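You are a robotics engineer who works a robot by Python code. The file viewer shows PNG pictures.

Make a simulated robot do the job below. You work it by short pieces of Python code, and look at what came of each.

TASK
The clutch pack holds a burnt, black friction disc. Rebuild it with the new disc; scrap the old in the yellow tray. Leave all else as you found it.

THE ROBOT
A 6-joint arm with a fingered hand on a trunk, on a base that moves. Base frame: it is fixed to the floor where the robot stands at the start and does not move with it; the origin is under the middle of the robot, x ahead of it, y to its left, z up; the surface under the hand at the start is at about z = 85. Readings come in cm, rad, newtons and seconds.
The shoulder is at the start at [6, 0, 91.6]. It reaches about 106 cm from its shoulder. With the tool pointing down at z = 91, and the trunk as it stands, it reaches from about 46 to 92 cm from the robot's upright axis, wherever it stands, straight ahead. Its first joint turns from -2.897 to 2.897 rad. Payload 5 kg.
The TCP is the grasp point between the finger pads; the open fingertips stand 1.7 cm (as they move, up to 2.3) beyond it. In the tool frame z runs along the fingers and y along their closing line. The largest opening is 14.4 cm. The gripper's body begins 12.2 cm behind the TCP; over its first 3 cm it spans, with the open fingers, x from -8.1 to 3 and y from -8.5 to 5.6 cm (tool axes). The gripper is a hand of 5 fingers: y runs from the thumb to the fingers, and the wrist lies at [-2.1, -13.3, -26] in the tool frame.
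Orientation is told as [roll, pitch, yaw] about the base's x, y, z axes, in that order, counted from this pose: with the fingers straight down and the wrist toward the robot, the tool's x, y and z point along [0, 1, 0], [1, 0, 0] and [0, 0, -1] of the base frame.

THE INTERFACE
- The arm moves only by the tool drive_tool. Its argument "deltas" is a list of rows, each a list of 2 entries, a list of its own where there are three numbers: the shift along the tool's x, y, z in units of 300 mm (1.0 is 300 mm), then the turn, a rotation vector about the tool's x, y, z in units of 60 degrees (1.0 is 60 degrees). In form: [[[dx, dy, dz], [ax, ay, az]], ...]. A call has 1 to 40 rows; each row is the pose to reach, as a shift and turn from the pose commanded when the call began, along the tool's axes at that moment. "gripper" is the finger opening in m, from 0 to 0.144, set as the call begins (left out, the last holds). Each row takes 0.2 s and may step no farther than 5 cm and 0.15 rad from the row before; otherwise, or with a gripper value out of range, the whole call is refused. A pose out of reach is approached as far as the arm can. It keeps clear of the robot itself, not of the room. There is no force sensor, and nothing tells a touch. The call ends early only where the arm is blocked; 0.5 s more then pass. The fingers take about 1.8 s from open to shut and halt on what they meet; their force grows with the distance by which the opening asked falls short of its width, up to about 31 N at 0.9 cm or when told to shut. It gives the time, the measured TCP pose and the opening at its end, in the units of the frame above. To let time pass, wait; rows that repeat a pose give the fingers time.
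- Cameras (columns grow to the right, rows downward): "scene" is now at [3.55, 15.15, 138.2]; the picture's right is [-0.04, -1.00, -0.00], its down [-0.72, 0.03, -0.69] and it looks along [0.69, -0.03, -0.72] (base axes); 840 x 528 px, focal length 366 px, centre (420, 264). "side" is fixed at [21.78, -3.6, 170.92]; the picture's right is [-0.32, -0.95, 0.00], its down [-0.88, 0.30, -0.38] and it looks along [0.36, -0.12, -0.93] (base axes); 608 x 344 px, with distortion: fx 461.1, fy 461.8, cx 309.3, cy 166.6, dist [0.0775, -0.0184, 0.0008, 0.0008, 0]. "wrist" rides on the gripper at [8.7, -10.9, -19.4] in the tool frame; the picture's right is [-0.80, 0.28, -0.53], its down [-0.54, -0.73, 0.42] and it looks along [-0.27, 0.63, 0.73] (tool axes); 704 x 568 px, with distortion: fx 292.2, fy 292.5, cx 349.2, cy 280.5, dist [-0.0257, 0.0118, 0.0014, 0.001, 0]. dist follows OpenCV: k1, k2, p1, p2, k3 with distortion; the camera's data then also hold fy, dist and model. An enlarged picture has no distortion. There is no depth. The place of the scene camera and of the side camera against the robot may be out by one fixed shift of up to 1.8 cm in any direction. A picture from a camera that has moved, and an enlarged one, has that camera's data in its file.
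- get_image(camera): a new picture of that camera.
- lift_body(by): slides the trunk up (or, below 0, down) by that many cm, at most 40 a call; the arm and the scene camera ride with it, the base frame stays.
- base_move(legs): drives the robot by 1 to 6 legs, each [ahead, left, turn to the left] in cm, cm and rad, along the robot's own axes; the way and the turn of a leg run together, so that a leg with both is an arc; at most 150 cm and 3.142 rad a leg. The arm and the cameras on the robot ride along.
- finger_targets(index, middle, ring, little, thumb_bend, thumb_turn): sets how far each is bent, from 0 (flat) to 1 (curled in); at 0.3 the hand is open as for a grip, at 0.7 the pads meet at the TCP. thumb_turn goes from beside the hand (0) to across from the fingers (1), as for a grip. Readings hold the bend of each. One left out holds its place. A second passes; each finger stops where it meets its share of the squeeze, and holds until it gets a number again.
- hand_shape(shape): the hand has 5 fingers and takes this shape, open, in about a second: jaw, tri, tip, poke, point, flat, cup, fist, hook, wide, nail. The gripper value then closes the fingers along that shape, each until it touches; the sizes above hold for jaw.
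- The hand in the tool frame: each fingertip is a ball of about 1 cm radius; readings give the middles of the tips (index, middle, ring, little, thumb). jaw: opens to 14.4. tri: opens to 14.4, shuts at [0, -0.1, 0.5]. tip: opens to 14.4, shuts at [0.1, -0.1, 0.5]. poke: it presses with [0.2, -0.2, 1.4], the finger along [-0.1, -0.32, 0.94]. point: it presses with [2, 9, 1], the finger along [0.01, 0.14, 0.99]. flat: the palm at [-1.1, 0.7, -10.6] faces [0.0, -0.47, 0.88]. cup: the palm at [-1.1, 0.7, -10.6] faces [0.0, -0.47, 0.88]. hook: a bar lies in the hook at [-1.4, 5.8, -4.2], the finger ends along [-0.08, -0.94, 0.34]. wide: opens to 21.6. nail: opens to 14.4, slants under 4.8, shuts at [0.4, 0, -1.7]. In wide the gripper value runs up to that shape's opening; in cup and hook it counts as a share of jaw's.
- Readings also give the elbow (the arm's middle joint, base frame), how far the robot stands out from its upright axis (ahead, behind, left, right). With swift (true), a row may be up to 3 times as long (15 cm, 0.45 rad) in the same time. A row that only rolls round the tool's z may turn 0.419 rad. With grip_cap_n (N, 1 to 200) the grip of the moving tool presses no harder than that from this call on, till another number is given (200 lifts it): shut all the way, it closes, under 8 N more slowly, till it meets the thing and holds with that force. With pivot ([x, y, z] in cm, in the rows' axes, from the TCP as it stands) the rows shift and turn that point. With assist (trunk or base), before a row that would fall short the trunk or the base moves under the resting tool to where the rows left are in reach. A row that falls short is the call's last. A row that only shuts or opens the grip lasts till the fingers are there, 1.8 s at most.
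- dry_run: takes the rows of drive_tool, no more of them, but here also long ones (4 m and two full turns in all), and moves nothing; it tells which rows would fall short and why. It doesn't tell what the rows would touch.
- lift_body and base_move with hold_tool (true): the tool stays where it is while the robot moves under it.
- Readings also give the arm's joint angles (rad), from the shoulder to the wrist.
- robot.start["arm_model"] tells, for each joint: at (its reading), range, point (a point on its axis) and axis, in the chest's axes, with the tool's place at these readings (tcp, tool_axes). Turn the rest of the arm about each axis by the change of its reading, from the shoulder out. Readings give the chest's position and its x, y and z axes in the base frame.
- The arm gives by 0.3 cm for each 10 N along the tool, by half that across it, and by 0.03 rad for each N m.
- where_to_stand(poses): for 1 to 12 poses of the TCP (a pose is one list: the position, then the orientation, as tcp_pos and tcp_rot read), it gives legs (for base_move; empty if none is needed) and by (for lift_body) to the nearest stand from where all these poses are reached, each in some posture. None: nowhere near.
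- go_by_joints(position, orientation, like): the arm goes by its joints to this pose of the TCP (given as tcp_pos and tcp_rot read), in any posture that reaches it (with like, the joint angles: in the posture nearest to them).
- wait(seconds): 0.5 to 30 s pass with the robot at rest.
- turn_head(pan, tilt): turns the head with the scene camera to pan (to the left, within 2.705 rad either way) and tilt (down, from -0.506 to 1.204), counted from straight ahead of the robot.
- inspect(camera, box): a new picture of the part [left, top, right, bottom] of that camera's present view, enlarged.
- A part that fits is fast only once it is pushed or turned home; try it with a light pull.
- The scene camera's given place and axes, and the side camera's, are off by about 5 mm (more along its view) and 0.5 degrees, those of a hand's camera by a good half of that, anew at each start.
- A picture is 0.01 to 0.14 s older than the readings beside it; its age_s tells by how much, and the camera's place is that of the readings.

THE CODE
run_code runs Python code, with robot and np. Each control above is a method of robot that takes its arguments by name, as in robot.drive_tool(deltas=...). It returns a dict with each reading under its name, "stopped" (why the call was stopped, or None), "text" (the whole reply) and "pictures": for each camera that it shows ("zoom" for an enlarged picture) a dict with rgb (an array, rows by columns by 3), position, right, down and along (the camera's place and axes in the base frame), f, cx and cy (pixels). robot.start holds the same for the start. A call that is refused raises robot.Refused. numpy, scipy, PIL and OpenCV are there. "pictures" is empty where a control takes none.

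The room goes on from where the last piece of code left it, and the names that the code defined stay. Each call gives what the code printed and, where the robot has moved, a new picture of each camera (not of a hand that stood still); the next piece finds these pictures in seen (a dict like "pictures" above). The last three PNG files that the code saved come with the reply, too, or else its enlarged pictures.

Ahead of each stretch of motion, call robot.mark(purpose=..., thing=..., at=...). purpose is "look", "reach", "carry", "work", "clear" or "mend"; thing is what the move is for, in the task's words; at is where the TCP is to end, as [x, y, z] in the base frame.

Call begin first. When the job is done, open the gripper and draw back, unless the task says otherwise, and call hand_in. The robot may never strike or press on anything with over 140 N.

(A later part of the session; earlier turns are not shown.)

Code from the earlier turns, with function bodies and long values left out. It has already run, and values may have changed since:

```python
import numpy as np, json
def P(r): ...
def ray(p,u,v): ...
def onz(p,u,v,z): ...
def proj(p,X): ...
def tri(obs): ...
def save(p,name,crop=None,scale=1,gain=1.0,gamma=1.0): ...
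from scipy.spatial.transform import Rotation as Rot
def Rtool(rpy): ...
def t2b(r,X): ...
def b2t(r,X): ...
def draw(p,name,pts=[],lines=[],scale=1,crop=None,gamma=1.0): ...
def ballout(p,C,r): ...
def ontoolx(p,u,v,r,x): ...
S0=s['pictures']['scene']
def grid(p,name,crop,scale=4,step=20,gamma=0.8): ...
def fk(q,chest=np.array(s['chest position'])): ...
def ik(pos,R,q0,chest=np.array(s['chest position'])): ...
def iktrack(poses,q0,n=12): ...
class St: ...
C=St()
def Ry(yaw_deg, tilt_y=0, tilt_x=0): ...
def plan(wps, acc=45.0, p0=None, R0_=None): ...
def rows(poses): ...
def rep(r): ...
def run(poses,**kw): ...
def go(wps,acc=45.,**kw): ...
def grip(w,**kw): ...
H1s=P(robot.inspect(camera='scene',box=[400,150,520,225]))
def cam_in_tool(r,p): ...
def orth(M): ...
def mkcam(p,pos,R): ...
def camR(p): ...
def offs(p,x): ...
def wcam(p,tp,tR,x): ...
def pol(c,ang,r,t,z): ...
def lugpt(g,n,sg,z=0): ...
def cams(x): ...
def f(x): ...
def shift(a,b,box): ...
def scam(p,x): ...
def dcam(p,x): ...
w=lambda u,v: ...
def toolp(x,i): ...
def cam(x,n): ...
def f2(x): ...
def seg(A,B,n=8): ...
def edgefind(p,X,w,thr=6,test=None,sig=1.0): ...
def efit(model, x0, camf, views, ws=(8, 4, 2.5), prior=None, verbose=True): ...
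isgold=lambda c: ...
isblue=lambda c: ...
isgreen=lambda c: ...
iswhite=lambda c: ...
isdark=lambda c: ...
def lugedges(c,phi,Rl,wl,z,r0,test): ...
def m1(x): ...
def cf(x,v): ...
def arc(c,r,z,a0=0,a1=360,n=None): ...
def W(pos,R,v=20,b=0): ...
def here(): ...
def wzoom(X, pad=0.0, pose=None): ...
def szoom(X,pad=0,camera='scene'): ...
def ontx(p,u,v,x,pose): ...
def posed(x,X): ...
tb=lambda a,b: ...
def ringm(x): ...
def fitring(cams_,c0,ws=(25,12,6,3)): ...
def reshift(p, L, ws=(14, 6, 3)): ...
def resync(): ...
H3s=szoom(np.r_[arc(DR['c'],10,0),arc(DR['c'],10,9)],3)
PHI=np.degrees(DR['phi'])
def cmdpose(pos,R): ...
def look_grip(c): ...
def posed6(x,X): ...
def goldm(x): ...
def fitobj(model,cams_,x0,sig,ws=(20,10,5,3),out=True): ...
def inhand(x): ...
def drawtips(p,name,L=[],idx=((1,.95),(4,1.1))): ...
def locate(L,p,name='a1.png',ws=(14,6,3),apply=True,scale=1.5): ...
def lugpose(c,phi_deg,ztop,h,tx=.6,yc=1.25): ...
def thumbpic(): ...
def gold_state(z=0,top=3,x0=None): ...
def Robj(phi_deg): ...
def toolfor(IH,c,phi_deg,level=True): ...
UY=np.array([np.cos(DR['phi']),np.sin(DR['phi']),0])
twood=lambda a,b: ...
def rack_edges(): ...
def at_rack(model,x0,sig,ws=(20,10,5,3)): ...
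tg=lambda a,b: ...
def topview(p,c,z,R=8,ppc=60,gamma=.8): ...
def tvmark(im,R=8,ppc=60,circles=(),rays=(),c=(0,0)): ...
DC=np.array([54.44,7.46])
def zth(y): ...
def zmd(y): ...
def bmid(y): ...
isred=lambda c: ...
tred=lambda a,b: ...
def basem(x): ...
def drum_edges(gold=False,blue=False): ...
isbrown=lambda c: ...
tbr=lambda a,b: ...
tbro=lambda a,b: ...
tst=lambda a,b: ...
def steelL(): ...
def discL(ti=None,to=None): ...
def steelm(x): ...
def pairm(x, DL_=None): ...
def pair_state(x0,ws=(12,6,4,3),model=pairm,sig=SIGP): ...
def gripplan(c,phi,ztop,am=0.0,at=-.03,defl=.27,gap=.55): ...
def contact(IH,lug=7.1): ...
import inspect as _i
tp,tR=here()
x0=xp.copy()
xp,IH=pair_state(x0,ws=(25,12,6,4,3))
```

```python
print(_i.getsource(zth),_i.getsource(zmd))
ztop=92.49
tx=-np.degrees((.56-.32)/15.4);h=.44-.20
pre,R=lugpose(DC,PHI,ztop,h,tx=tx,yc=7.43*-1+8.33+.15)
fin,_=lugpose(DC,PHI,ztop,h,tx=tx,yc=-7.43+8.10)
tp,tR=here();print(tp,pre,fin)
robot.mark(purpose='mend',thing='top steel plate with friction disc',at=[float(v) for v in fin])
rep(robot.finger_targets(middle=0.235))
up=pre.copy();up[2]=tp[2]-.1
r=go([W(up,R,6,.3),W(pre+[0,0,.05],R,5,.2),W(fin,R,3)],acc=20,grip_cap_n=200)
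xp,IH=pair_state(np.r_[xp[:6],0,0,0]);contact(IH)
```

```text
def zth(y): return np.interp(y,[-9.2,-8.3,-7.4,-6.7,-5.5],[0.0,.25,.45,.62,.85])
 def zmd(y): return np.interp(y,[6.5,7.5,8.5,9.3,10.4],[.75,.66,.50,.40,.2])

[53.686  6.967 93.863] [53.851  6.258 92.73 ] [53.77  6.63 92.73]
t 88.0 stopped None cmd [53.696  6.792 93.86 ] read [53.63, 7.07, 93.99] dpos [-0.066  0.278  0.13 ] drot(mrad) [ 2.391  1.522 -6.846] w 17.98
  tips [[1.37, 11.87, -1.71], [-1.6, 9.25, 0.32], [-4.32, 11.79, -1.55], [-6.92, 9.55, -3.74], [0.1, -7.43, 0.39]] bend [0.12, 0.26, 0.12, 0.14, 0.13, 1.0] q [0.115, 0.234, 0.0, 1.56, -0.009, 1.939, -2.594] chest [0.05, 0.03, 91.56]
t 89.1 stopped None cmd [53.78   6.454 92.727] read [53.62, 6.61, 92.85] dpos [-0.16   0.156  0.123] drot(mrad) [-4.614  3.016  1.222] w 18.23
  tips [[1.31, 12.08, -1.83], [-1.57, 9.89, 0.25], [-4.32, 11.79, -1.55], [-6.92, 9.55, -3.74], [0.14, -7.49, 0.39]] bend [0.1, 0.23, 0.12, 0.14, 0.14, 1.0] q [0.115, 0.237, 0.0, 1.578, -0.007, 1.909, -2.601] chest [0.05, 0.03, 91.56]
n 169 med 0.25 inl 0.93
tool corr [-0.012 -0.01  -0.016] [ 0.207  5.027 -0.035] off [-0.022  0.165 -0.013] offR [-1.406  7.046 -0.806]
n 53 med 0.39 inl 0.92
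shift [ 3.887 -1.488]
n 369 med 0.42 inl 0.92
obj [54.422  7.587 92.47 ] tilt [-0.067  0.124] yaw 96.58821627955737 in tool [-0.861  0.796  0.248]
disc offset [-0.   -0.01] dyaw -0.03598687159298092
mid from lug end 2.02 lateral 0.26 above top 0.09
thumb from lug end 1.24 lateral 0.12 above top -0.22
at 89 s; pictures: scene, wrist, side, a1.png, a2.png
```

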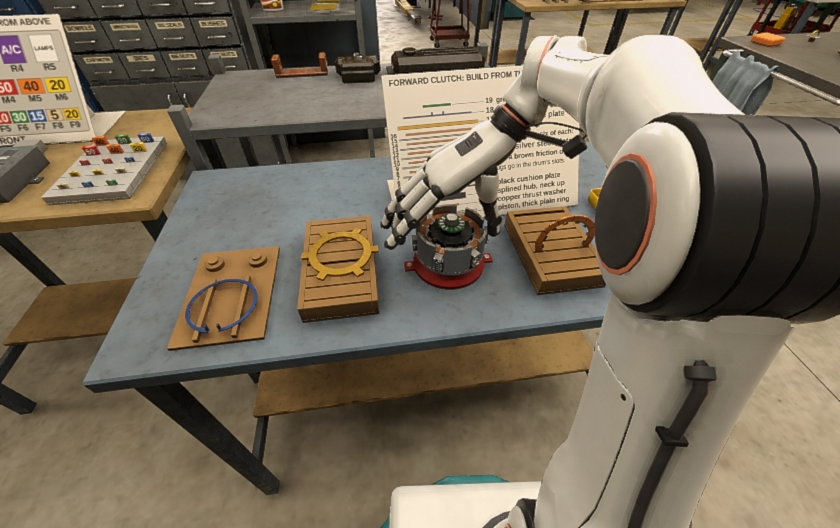

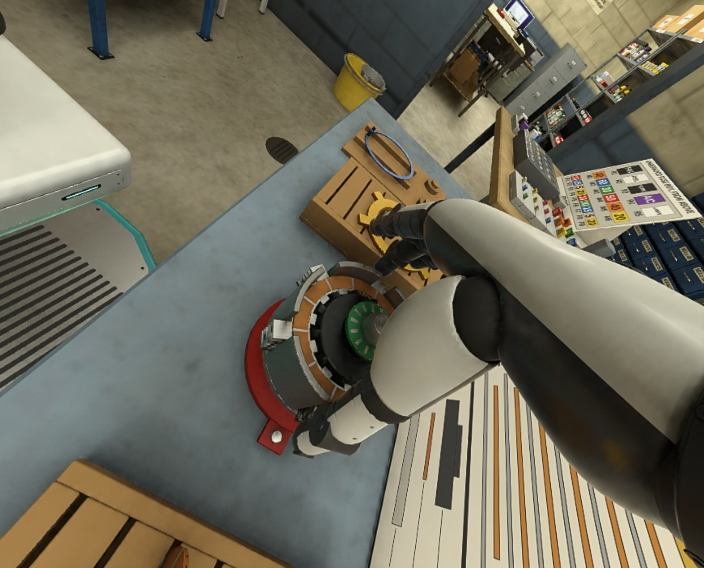

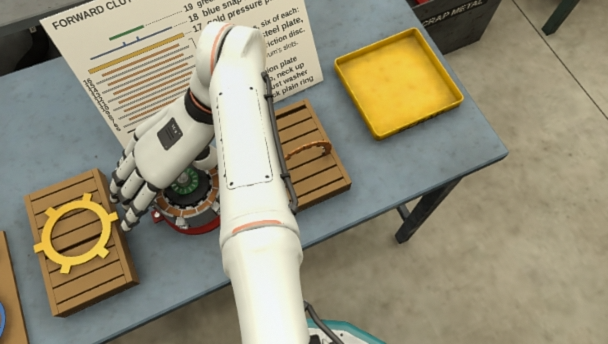

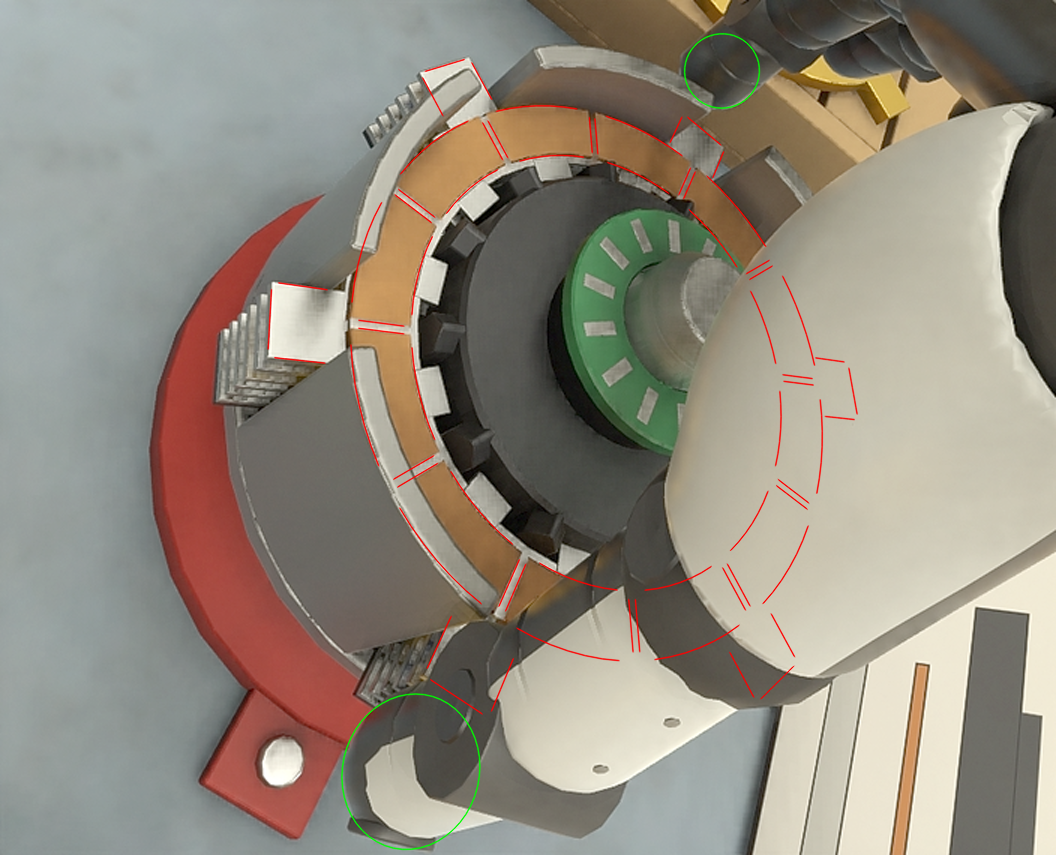

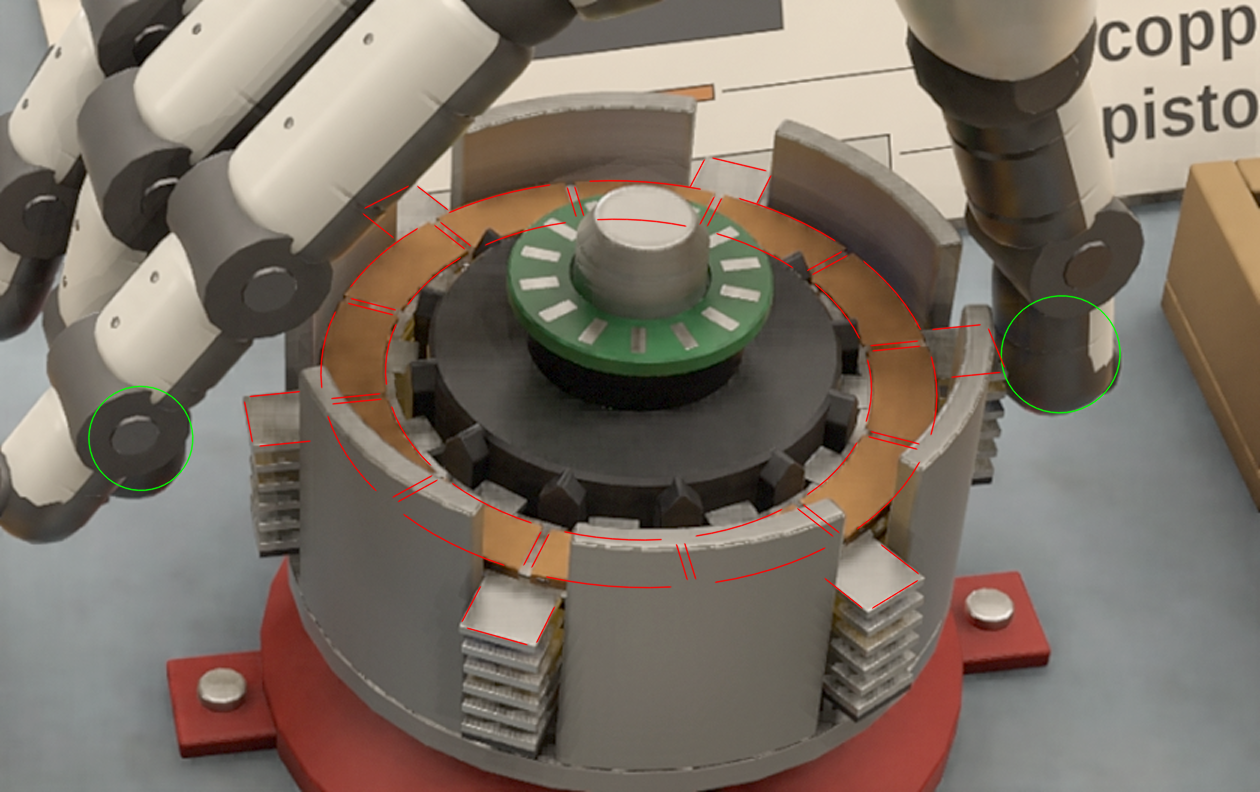

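```python
robot.mark(purpose='reach',thing='top steel plate with friction disc',at=[float(v) for v in here()[0]+UY*.55])
rep(robot.finger_targets(middle=0.35))
r=run([(C.p+UY*.3,C.R),(C.p+UY*.55,C.R),(C.p+UY*.55,C.R)])
xp,IH=pair_state(np.r_[xp[:6],0,0,0]);contact(IH)
```

```text
t 90.0 stopped None cmd [53.78   6.454 92.727] read [53.56, 6.74, 92.86] dpos [-0.22   0.286  0.133] drot(mrad) [-2.877  4.437 -1.766] w 18.28
  tips [[1.31, 12.08, -1.83], [-1.59, 7.95, 0.66], [-4.32, 11.79, -1.55], [-6.92, 9.55, -3.74], [0.14, -7.49, 0.39]] bend [0.1, 0.32, 0.12, 0.14, 0.12, 1.0] q [0.115, 0.237, 0.0, 1.58, -0.003, 1.911, -2.602] chest [0.05, 0.05, 91.56]
t 90.9 stopped None cmd [53.717  7.001 92.727] read [53.55, 7.03, 92.92] dpos [-0.167  0.029  0.193] drot(mrad) [-5.802  3.782 -2.773] w 18.42
  tips [[1.31, 12.08, -1.83], [-1.46, 7.58, 0.68], [-4.32, 11.79, -1.55], [-6.92, 9.55, -3.74], [0.12, -7.7, 0.39]] bend [0.1, 0.33, 0.12, 0.14, 0.13, 1.0] q [0.106, 0.234, 0.0, 1.581, 0.0, 1.902, -2.59] chest [0.05, 0.02, 91.56]
n 163 med 0.31 inl 0.93
tool corr [-0.    -0.052  0.056] [ 1.576  3.361 -0.058] off [-0.022  0.113  0.043] offR [-1.229  6.157 -4.821]
n 70 med 0.4 inl 0.9
shift [ 3.334 -1.24 ]
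n 354 med 0.44 inl 0.93
obj [54.44   7.518 92.473] tilt [-0.099  0.133] yaw 96.70332281080611 in tool [-0.816  0.231  0.297]
disc offset [-0.003 -0.005] dyaw -0.021288689030456956
mid from lug end 0.28 lateral 0.09 above top -0.31
thumb from lug end 0.88 lateral 0.14 above top -0.17
at 91 s; pictures: scene, wrist, side, a1.png, a2.png
```

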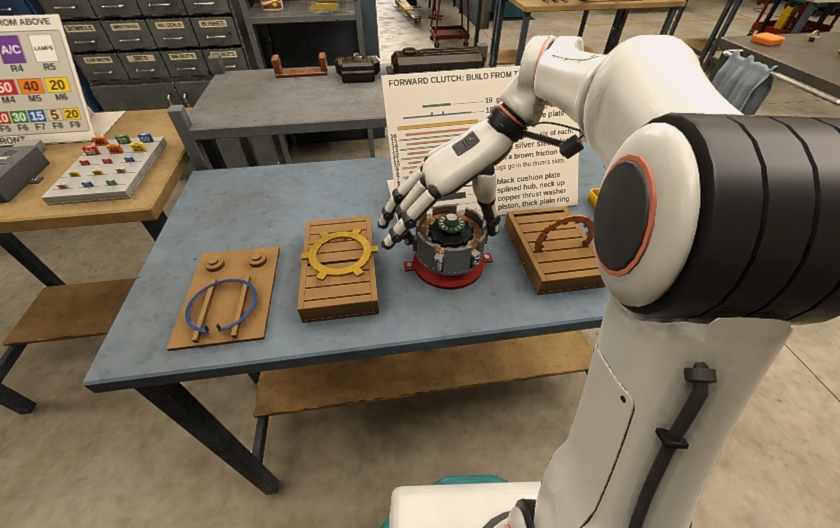

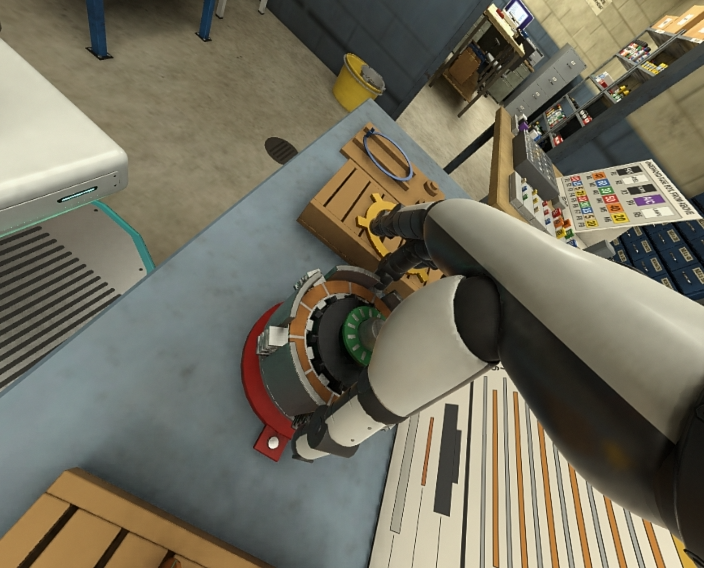

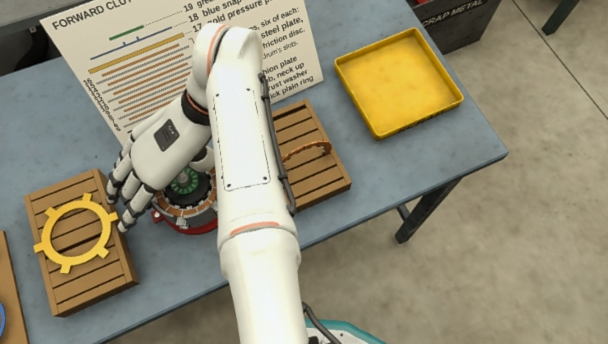

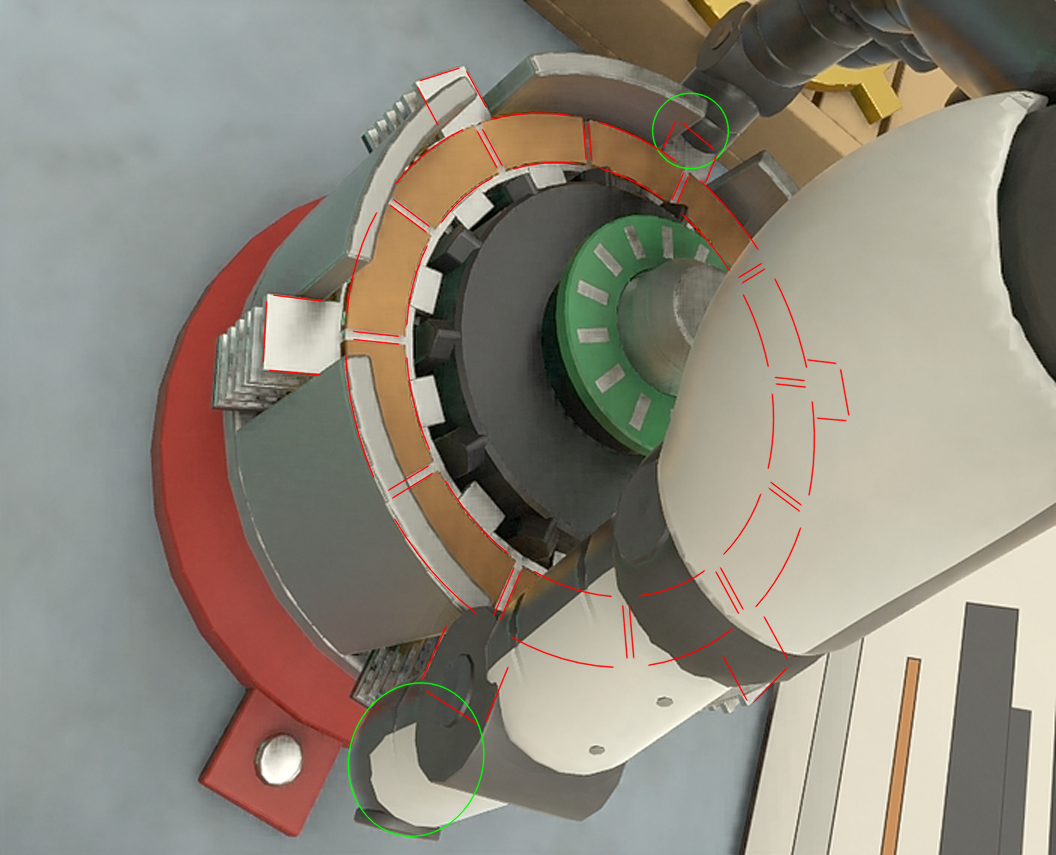

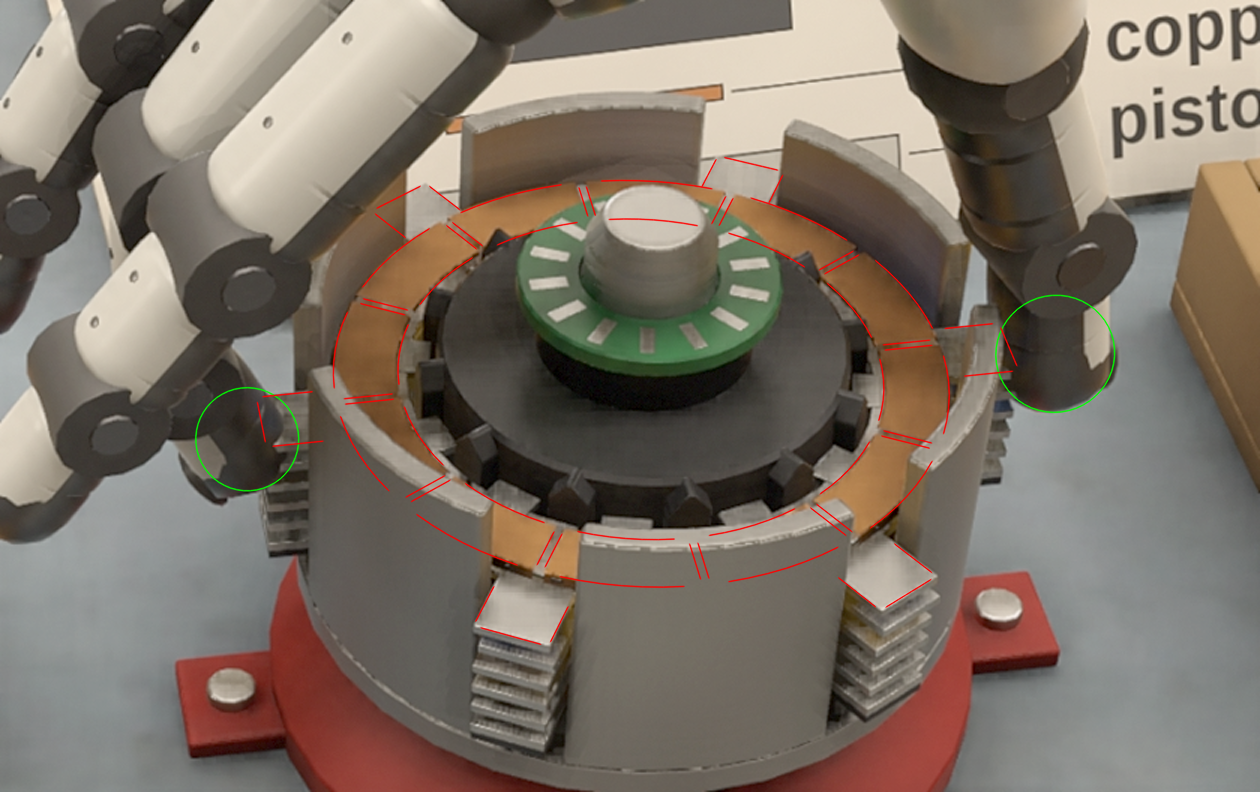

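```python
tp,tR=here();tips=tp+np.array(C.last['fingertips'])@tR.T
def near(X,r): return X+np.array([[a,b,c] for a in(-r,r) for b in(-r,r) for c in(-r,r)])
p1=szoom(near(tips[1],2.2),0);p2=szoom(near(tips[4],2.2),0);p3=wzoom(near(tips[4],1.8),0)
save(p1,'a1.png',gamma=.55,scale=1.3);save(p2,'a2.png',gamma=.55,scale=1.3);save(p3,'a3.png',gamma=.6,scale=1.2)
print(p1['rgb'].shape,p2['rgb'].shape,p3['rgb'].shape)
```

```text
(528, 840, 3) (528, 840, 3) (570, 704, 3)
at 91 s; pictures: a1.png, a2.png, a3.png
```

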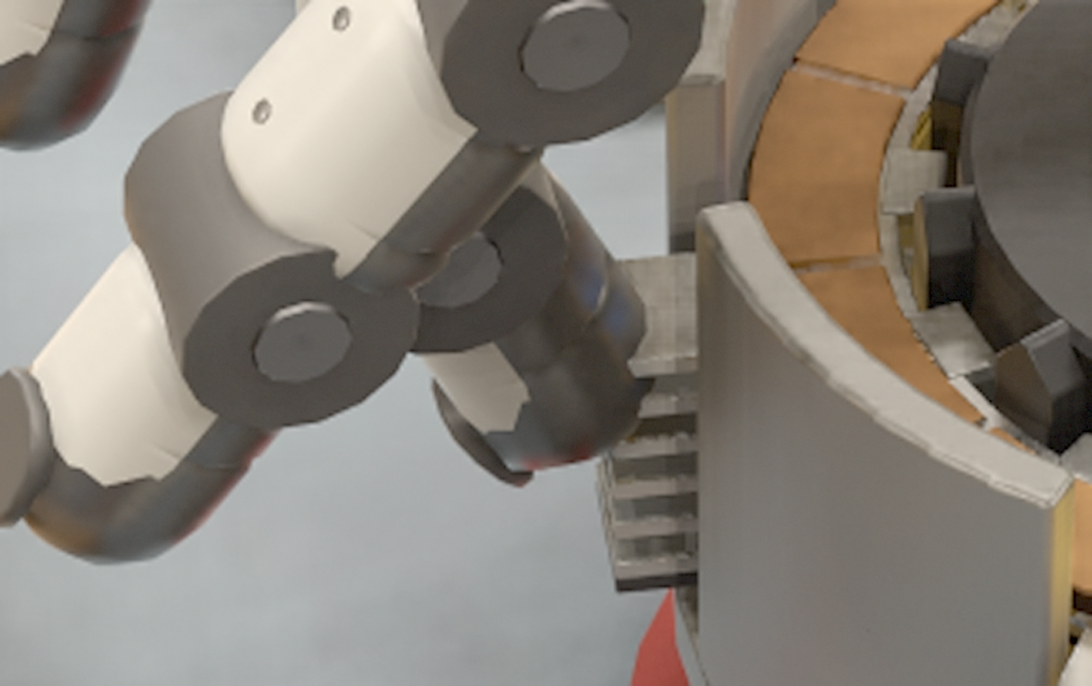

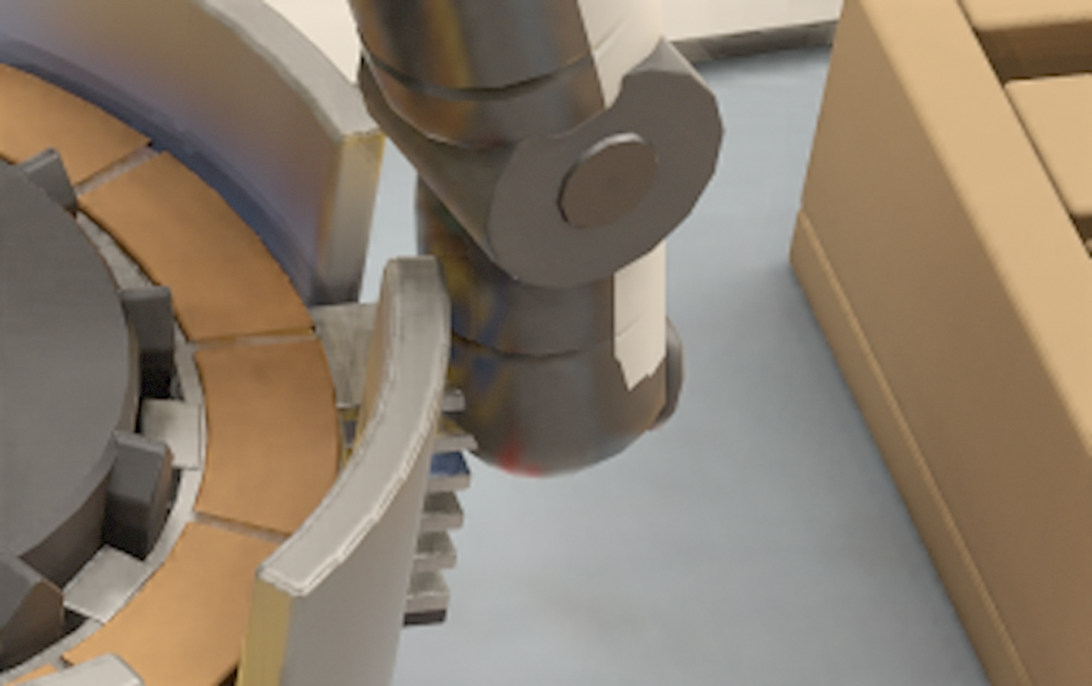

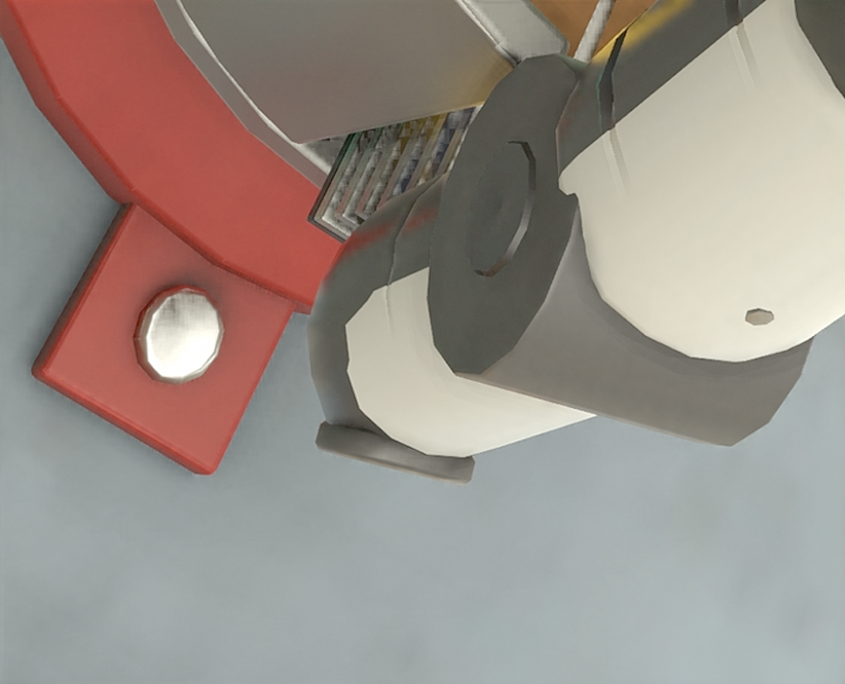

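```python
tp,tR=here()
robot.mark(purpose='carry',thing='top steel plate with friction disc',at=[float(v) for v in tp+[0,0,1.2]])
r=run([(C.p+[0,0,z],C.R) for z in(.15,.45,.85,1.2)])
x0=np.r_[xp[:6],0,0,0];x0[2]+=.6
xp,IH=pair_state(x0,ws=(30,15,8,4,3));contact(IH)
```

```text
t 92.2 stopped None cmd [53.717  7.001 93.927] read [53.53, 7.21, 94.09] dpos [-0.187  0.209  0.163] drot(mrad) [-5.802  3.782 -2.773] w 18.19
  tips [[1.31, 12.08, -1.83], [-1.58, 7.31, 0.74], [-4.32, 11.79, -1.55], [-6.92, 9.55, -3.74], [0.09, -7.44, 0.5]] bend [0.1, 0.35, 0.12, 0.14, 0.15, 1.0] q [0.105, 0.229, 0.0, 1.56, -0.016, 1.934, -2.588] chest [0.05, 0.05, 91.55]
n 179 med 0.26 inl 0.91
tool corr [-0.052  0.146  0.   ] [ 1.258  3.048 -0.059] off [-0.075  0.259  0.044] offR [-1.546  5.843 -4.823]
n 80 med 0.44 inl 0.92
shift [ 4.984 -1.478]
n 421 med 0.45 inl 0.89
obj [54.45   7.379 93.02 ] tilt [5.384 0.824] yaw 96.45271425735284 in tool [-0.816 -0.066  0.948]
disc offset [ 0.002 -0.006] dyaw 0.042824444927589835
mid from lug end 0.31 lateral 0.01 above top -0.43
thumb from lug end 0.26 lateral 0.13 above top 1.09
at 92 s; pictures: scene, wrist, side, a1.png, a2.png
```

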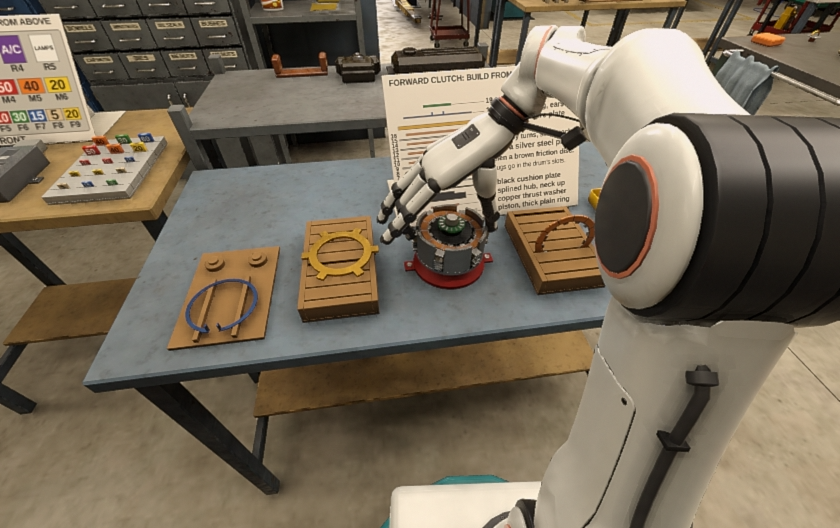

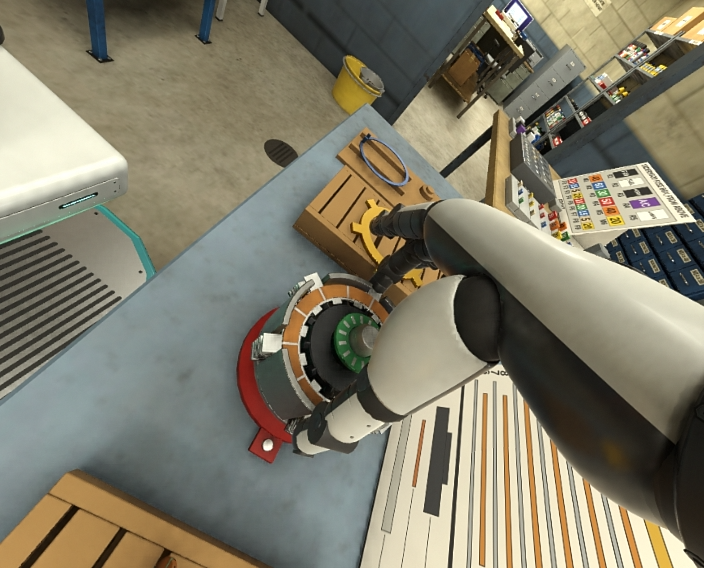

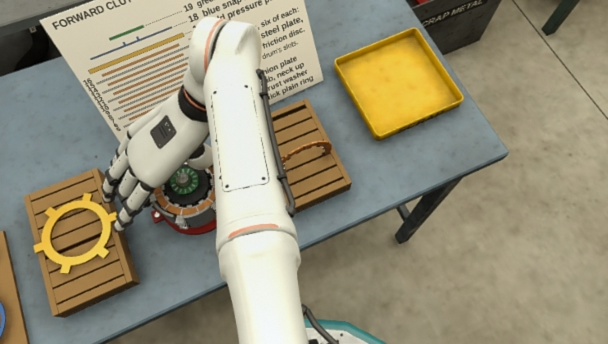

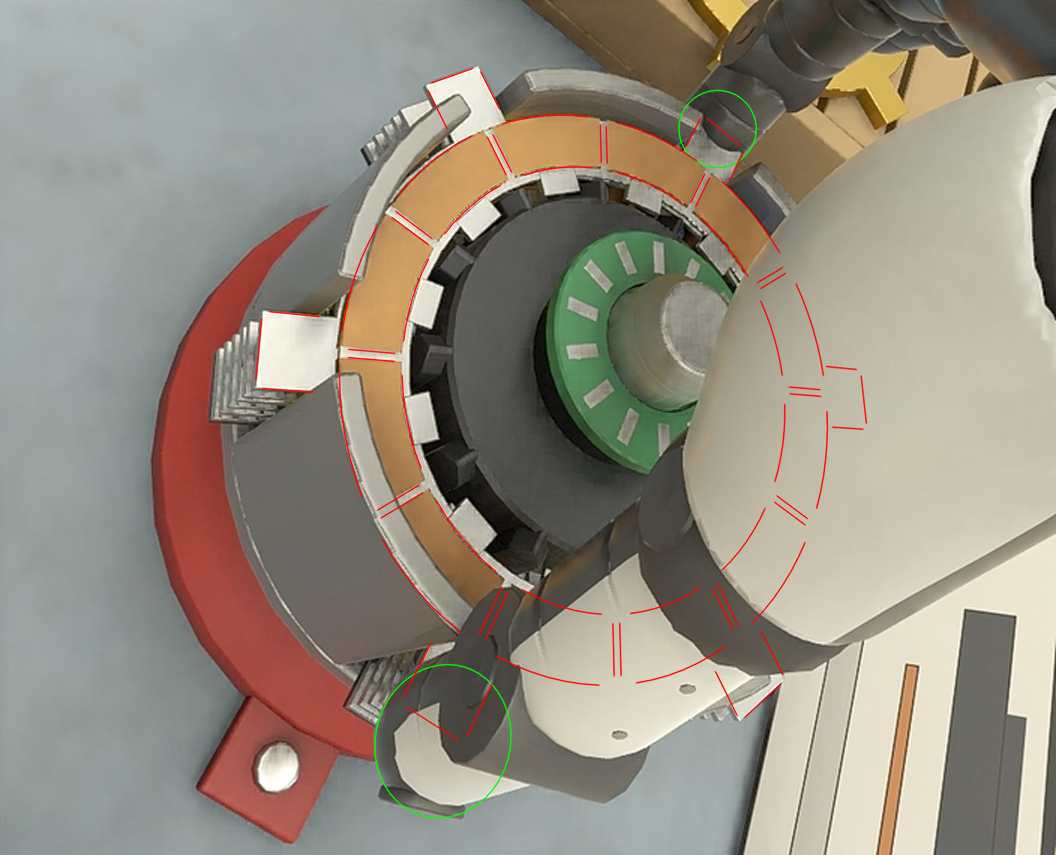

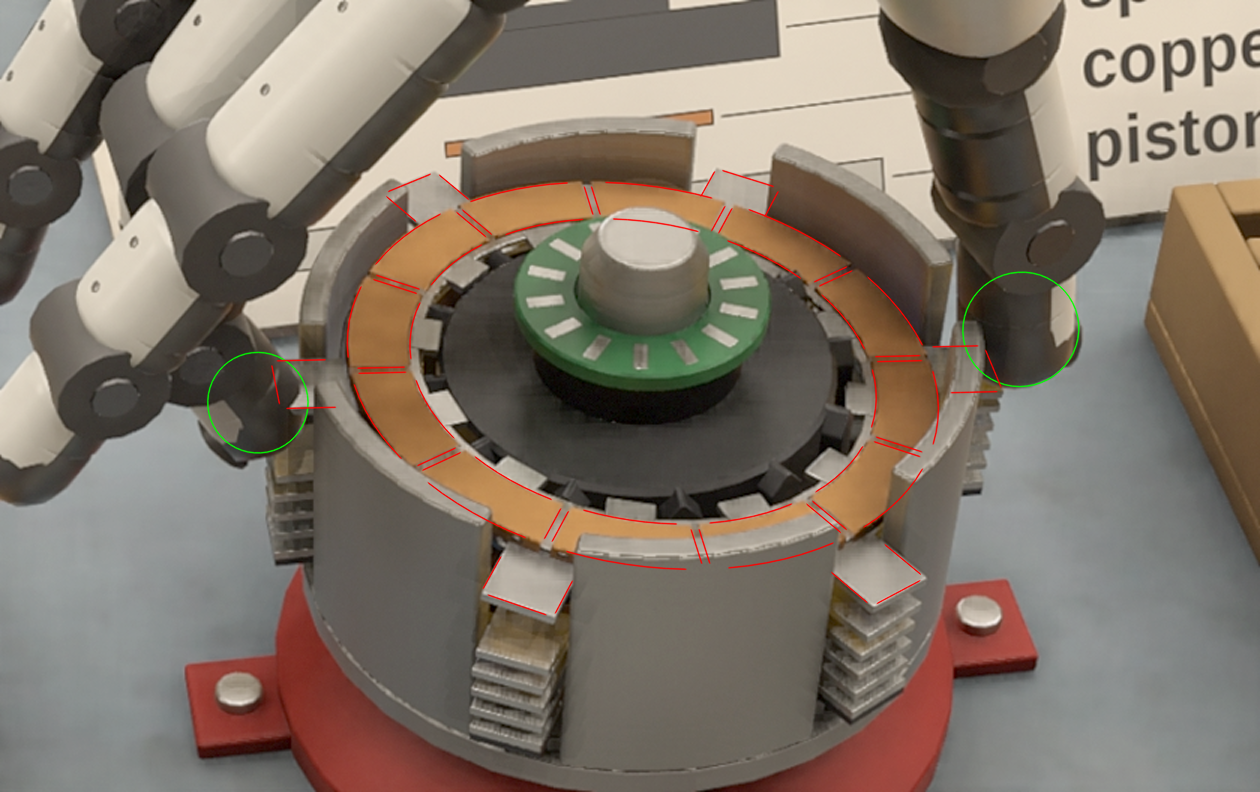

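```python
np.set_printoptions(precision=2,suppress=True,linewidth=220)
for i,(p,R,r) in list(enumerate(C.log))[10:31]:
    ft=np.array(r['fingertips'])
    print(i,r['t'],r['shape'][:4],r['width'],'cmd',p,'yaw %.1f'%np.degrees(r['tcp_rot'][2]),'dT',R.T@(np.array(r['tcp_pos'])-p),'ix',ft[0],'mid',ft[1],'rg',ft[2],'th',ft[4],r['bend'][4:])
np.set_printoptions(precision=3,suppress=True,linewidth=200)
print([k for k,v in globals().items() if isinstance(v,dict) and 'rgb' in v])
tp,tR=here();tips=tp+np.array(C.last['fingertips'])@tR.T
p2=szoom(near(tips[4]+[0,0,2],4.0),0);p1=szoom(near(tips[1],2.2),0)
vert=lambda X:np.array([X+[0,0,z] for z in np.linspace(-1,4,6)])
draw(p2,'a2.png',lines=[(vert(tips[4]),(255,0,0)),(ballout(p2,tips[4],1.1),(0,255,0))],pts=[(vert(tips[4]),(255,255,0))],scale=1.4,gamma=.55)
draw(p1,'a1.png',lines=[(vert(tips[1]),(255,0,0)),(ballout(p1,tips[1],.95),(0,255,0))]+[(X,(255,0,0)) for _,X,_ in steelm(xp)],scale=1.3,gamma=.55)
p3=wzoom(near(tips[4]+[0,0,1.5],2.5),0)
draw(p3,'a3.png',lines=[(vert(tips[4]),(255,0,0)),(ballout(p3,tips[4],1.1),(0,255,0))],pts=[(vert(tips[4]),(255,255,0))],scale=1.3,gamma=.6)
```

```text
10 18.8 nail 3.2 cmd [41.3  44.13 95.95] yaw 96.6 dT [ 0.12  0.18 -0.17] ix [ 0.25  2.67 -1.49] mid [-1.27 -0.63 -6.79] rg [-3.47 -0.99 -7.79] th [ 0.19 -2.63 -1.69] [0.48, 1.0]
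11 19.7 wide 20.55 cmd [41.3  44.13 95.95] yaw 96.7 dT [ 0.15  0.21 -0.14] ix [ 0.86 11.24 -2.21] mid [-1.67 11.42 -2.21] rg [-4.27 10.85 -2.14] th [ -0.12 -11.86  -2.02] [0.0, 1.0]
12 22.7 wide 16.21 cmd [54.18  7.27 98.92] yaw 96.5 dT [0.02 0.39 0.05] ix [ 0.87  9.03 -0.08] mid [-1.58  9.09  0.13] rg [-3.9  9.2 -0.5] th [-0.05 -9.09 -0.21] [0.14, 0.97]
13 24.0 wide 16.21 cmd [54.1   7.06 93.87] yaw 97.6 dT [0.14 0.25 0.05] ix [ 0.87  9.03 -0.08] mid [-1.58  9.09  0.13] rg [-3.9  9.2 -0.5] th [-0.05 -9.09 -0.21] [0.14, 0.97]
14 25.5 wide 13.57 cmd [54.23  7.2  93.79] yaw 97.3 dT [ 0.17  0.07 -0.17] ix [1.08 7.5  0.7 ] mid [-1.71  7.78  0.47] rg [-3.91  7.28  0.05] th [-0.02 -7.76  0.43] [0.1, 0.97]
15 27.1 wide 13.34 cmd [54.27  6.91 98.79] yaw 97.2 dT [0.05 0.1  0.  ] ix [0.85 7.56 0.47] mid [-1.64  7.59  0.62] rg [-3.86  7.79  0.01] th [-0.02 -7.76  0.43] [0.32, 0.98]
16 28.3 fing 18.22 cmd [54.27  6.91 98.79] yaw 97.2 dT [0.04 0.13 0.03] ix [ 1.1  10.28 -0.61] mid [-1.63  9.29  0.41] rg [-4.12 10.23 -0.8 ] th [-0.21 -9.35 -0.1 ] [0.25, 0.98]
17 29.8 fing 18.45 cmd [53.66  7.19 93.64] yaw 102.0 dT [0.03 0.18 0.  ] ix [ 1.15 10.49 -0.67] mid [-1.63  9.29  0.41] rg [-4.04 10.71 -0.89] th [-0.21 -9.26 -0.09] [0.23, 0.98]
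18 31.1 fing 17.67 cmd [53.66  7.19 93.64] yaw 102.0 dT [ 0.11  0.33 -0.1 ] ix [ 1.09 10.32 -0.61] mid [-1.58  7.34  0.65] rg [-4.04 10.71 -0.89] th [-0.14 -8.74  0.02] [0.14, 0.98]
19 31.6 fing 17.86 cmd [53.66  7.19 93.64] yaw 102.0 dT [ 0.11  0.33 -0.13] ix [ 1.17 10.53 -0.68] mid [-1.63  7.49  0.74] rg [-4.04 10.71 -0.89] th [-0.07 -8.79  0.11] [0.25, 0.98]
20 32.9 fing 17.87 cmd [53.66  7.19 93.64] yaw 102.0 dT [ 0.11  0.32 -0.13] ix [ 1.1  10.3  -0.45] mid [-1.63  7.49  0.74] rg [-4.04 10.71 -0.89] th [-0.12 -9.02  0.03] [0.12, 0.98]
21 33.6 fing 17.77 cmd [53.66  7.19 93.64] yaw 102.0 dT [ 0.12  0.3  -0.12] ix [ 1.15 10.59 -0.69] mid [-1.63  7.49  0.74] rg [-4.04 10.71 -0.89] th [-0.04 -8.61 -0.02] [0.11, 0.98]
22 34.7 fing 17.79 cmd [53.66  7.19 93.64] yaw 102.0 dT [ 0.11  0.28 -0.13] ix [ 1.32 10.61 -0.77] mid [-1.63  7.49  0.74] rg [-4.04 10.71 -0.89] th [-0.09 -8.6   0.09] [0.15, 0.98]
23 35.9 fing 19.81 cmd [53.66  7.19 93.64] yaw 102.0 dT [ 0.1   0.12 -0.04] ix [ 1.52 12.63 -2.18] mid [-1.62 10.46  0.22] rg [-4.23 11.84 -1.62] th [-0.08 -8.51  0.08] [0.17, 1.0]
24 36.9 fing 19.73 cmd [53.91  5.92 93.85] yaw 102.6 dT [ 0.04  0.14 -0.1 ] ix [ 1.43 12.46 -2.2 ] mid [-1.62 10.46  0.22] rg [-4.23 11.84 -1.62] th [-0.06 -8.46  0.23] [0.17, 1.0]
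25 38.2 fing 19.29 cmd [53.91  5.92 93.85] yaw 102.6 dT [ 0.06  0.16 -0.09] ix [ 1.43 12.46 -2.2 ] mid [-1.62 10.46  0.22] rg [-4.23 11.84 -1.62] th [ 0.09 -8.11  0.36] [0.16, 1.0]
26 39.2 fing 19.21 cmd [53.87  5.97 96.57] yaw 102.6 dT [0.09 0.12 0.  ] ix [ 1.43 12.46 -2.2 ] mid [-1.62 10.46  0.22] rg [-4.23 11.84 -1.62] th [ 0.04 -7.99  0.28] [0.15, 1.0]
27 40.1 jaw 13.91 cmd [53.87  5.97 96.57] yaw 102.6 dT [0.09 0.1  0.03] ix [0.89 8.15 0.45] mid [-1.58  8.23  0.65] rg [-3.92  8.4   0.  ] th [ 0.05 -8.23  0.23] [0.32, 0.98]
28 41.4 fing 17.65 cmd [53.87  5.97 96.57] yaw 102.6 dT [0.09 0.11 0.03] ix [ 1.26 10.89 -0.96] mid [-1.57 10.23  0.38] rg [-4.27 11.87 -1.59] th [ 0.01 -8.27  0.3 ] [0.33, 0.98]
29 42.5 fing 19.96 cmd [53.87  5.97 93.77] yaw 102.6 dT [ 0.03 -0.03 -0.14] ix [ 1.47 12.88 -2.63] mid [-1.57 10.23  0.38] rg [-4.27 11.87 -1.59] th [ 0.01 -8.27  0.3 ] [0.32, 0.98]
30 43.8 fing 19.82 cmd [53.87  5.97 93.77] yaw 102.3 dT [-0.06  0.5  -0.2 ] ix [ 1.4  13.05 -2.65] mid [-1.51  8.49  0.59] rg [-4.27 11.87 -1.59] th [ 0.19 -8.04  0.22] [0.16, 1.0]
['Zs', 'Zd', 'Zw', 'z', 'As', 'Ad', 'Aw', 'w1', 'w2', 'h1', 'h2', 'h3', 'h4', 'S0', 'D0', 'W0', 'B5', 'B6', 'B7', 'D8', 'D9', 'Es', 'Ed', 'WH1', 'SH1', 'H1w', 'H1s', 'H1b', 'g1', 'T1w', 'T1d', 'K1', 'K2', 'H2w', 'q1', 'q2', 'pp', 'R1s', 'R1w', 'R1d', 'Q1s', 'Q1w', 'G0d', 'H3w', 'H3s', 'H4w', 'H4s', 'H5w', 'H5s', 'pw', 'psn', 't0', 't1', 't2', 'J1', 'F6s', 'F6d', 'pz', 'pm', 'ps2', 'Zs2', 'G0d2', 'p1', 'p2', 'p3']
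at 92 s; pictures: a2.png, a1.png, a3.png
```

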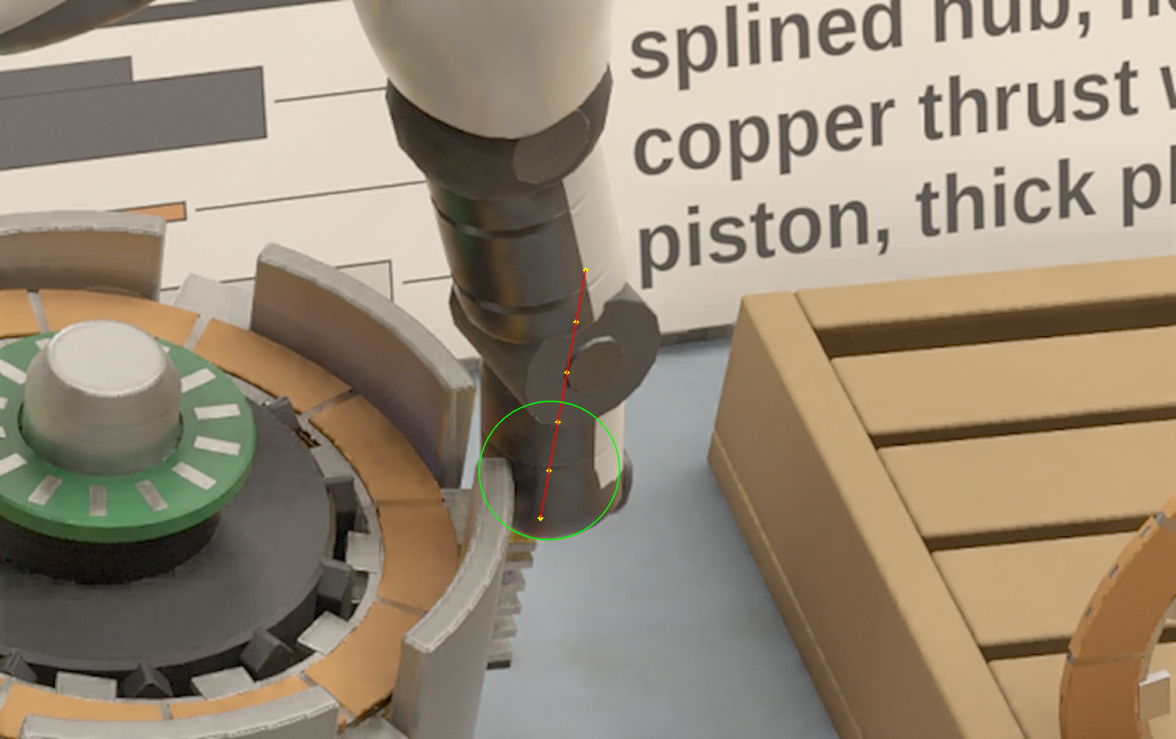

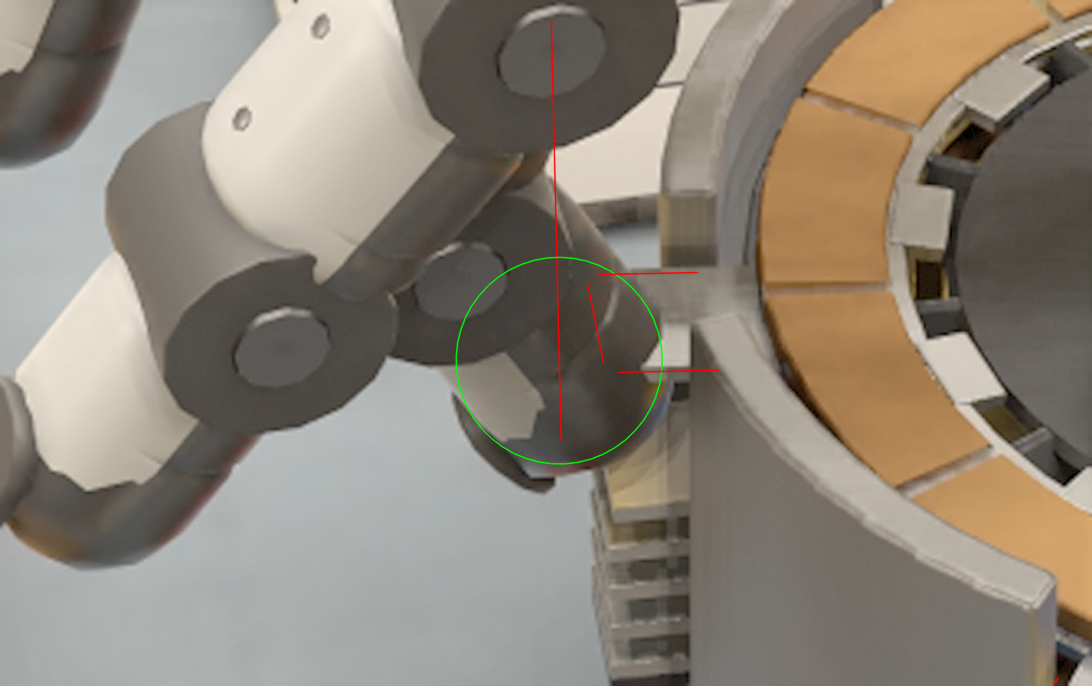

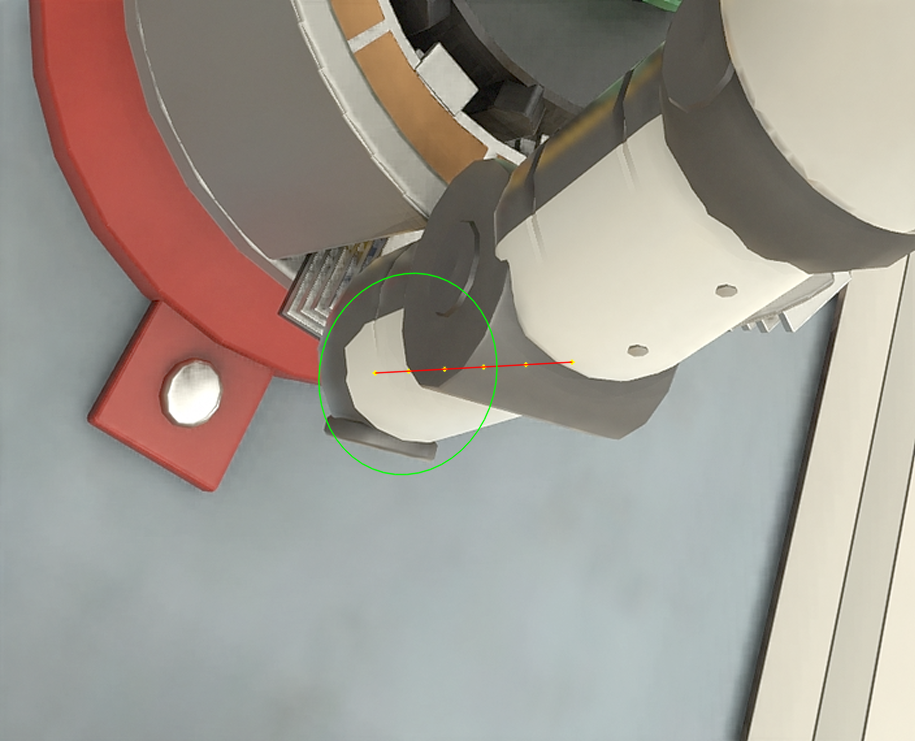

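```python
def uvs(u,v,s): return ((u+.5)/s-.5,(v+.5)/s-.5)
for nm,a,b in [('near disc',(598,362),(455,268)),('barrel mid',(553,345),(528,305)),('nail',(625,483),(380,437))]:
    try:
        X=tri([(p2,*uvs(*a,1.4)),(p3,*uvs(*b,1.3))])
    except Exception as e:
        print(e);break
    X=X[0] if isinstance(X,tuple) else X
    print(nm,tR.T@(X-tips[4]))
save(H1s,'a1.png',gamma=.7);save(H3s,'a2.png',gamma=.7);save(S0,'a3.png',gamma=.7)
```

```text
near disc [ 1.485  0.407 -3.493]
barrel mid [ 0.231  0.544 -2.895]
nail [ 0.307 -0.955 -0.024]
at 92 s; pictures: a1.png, a2.png, a3.png
```

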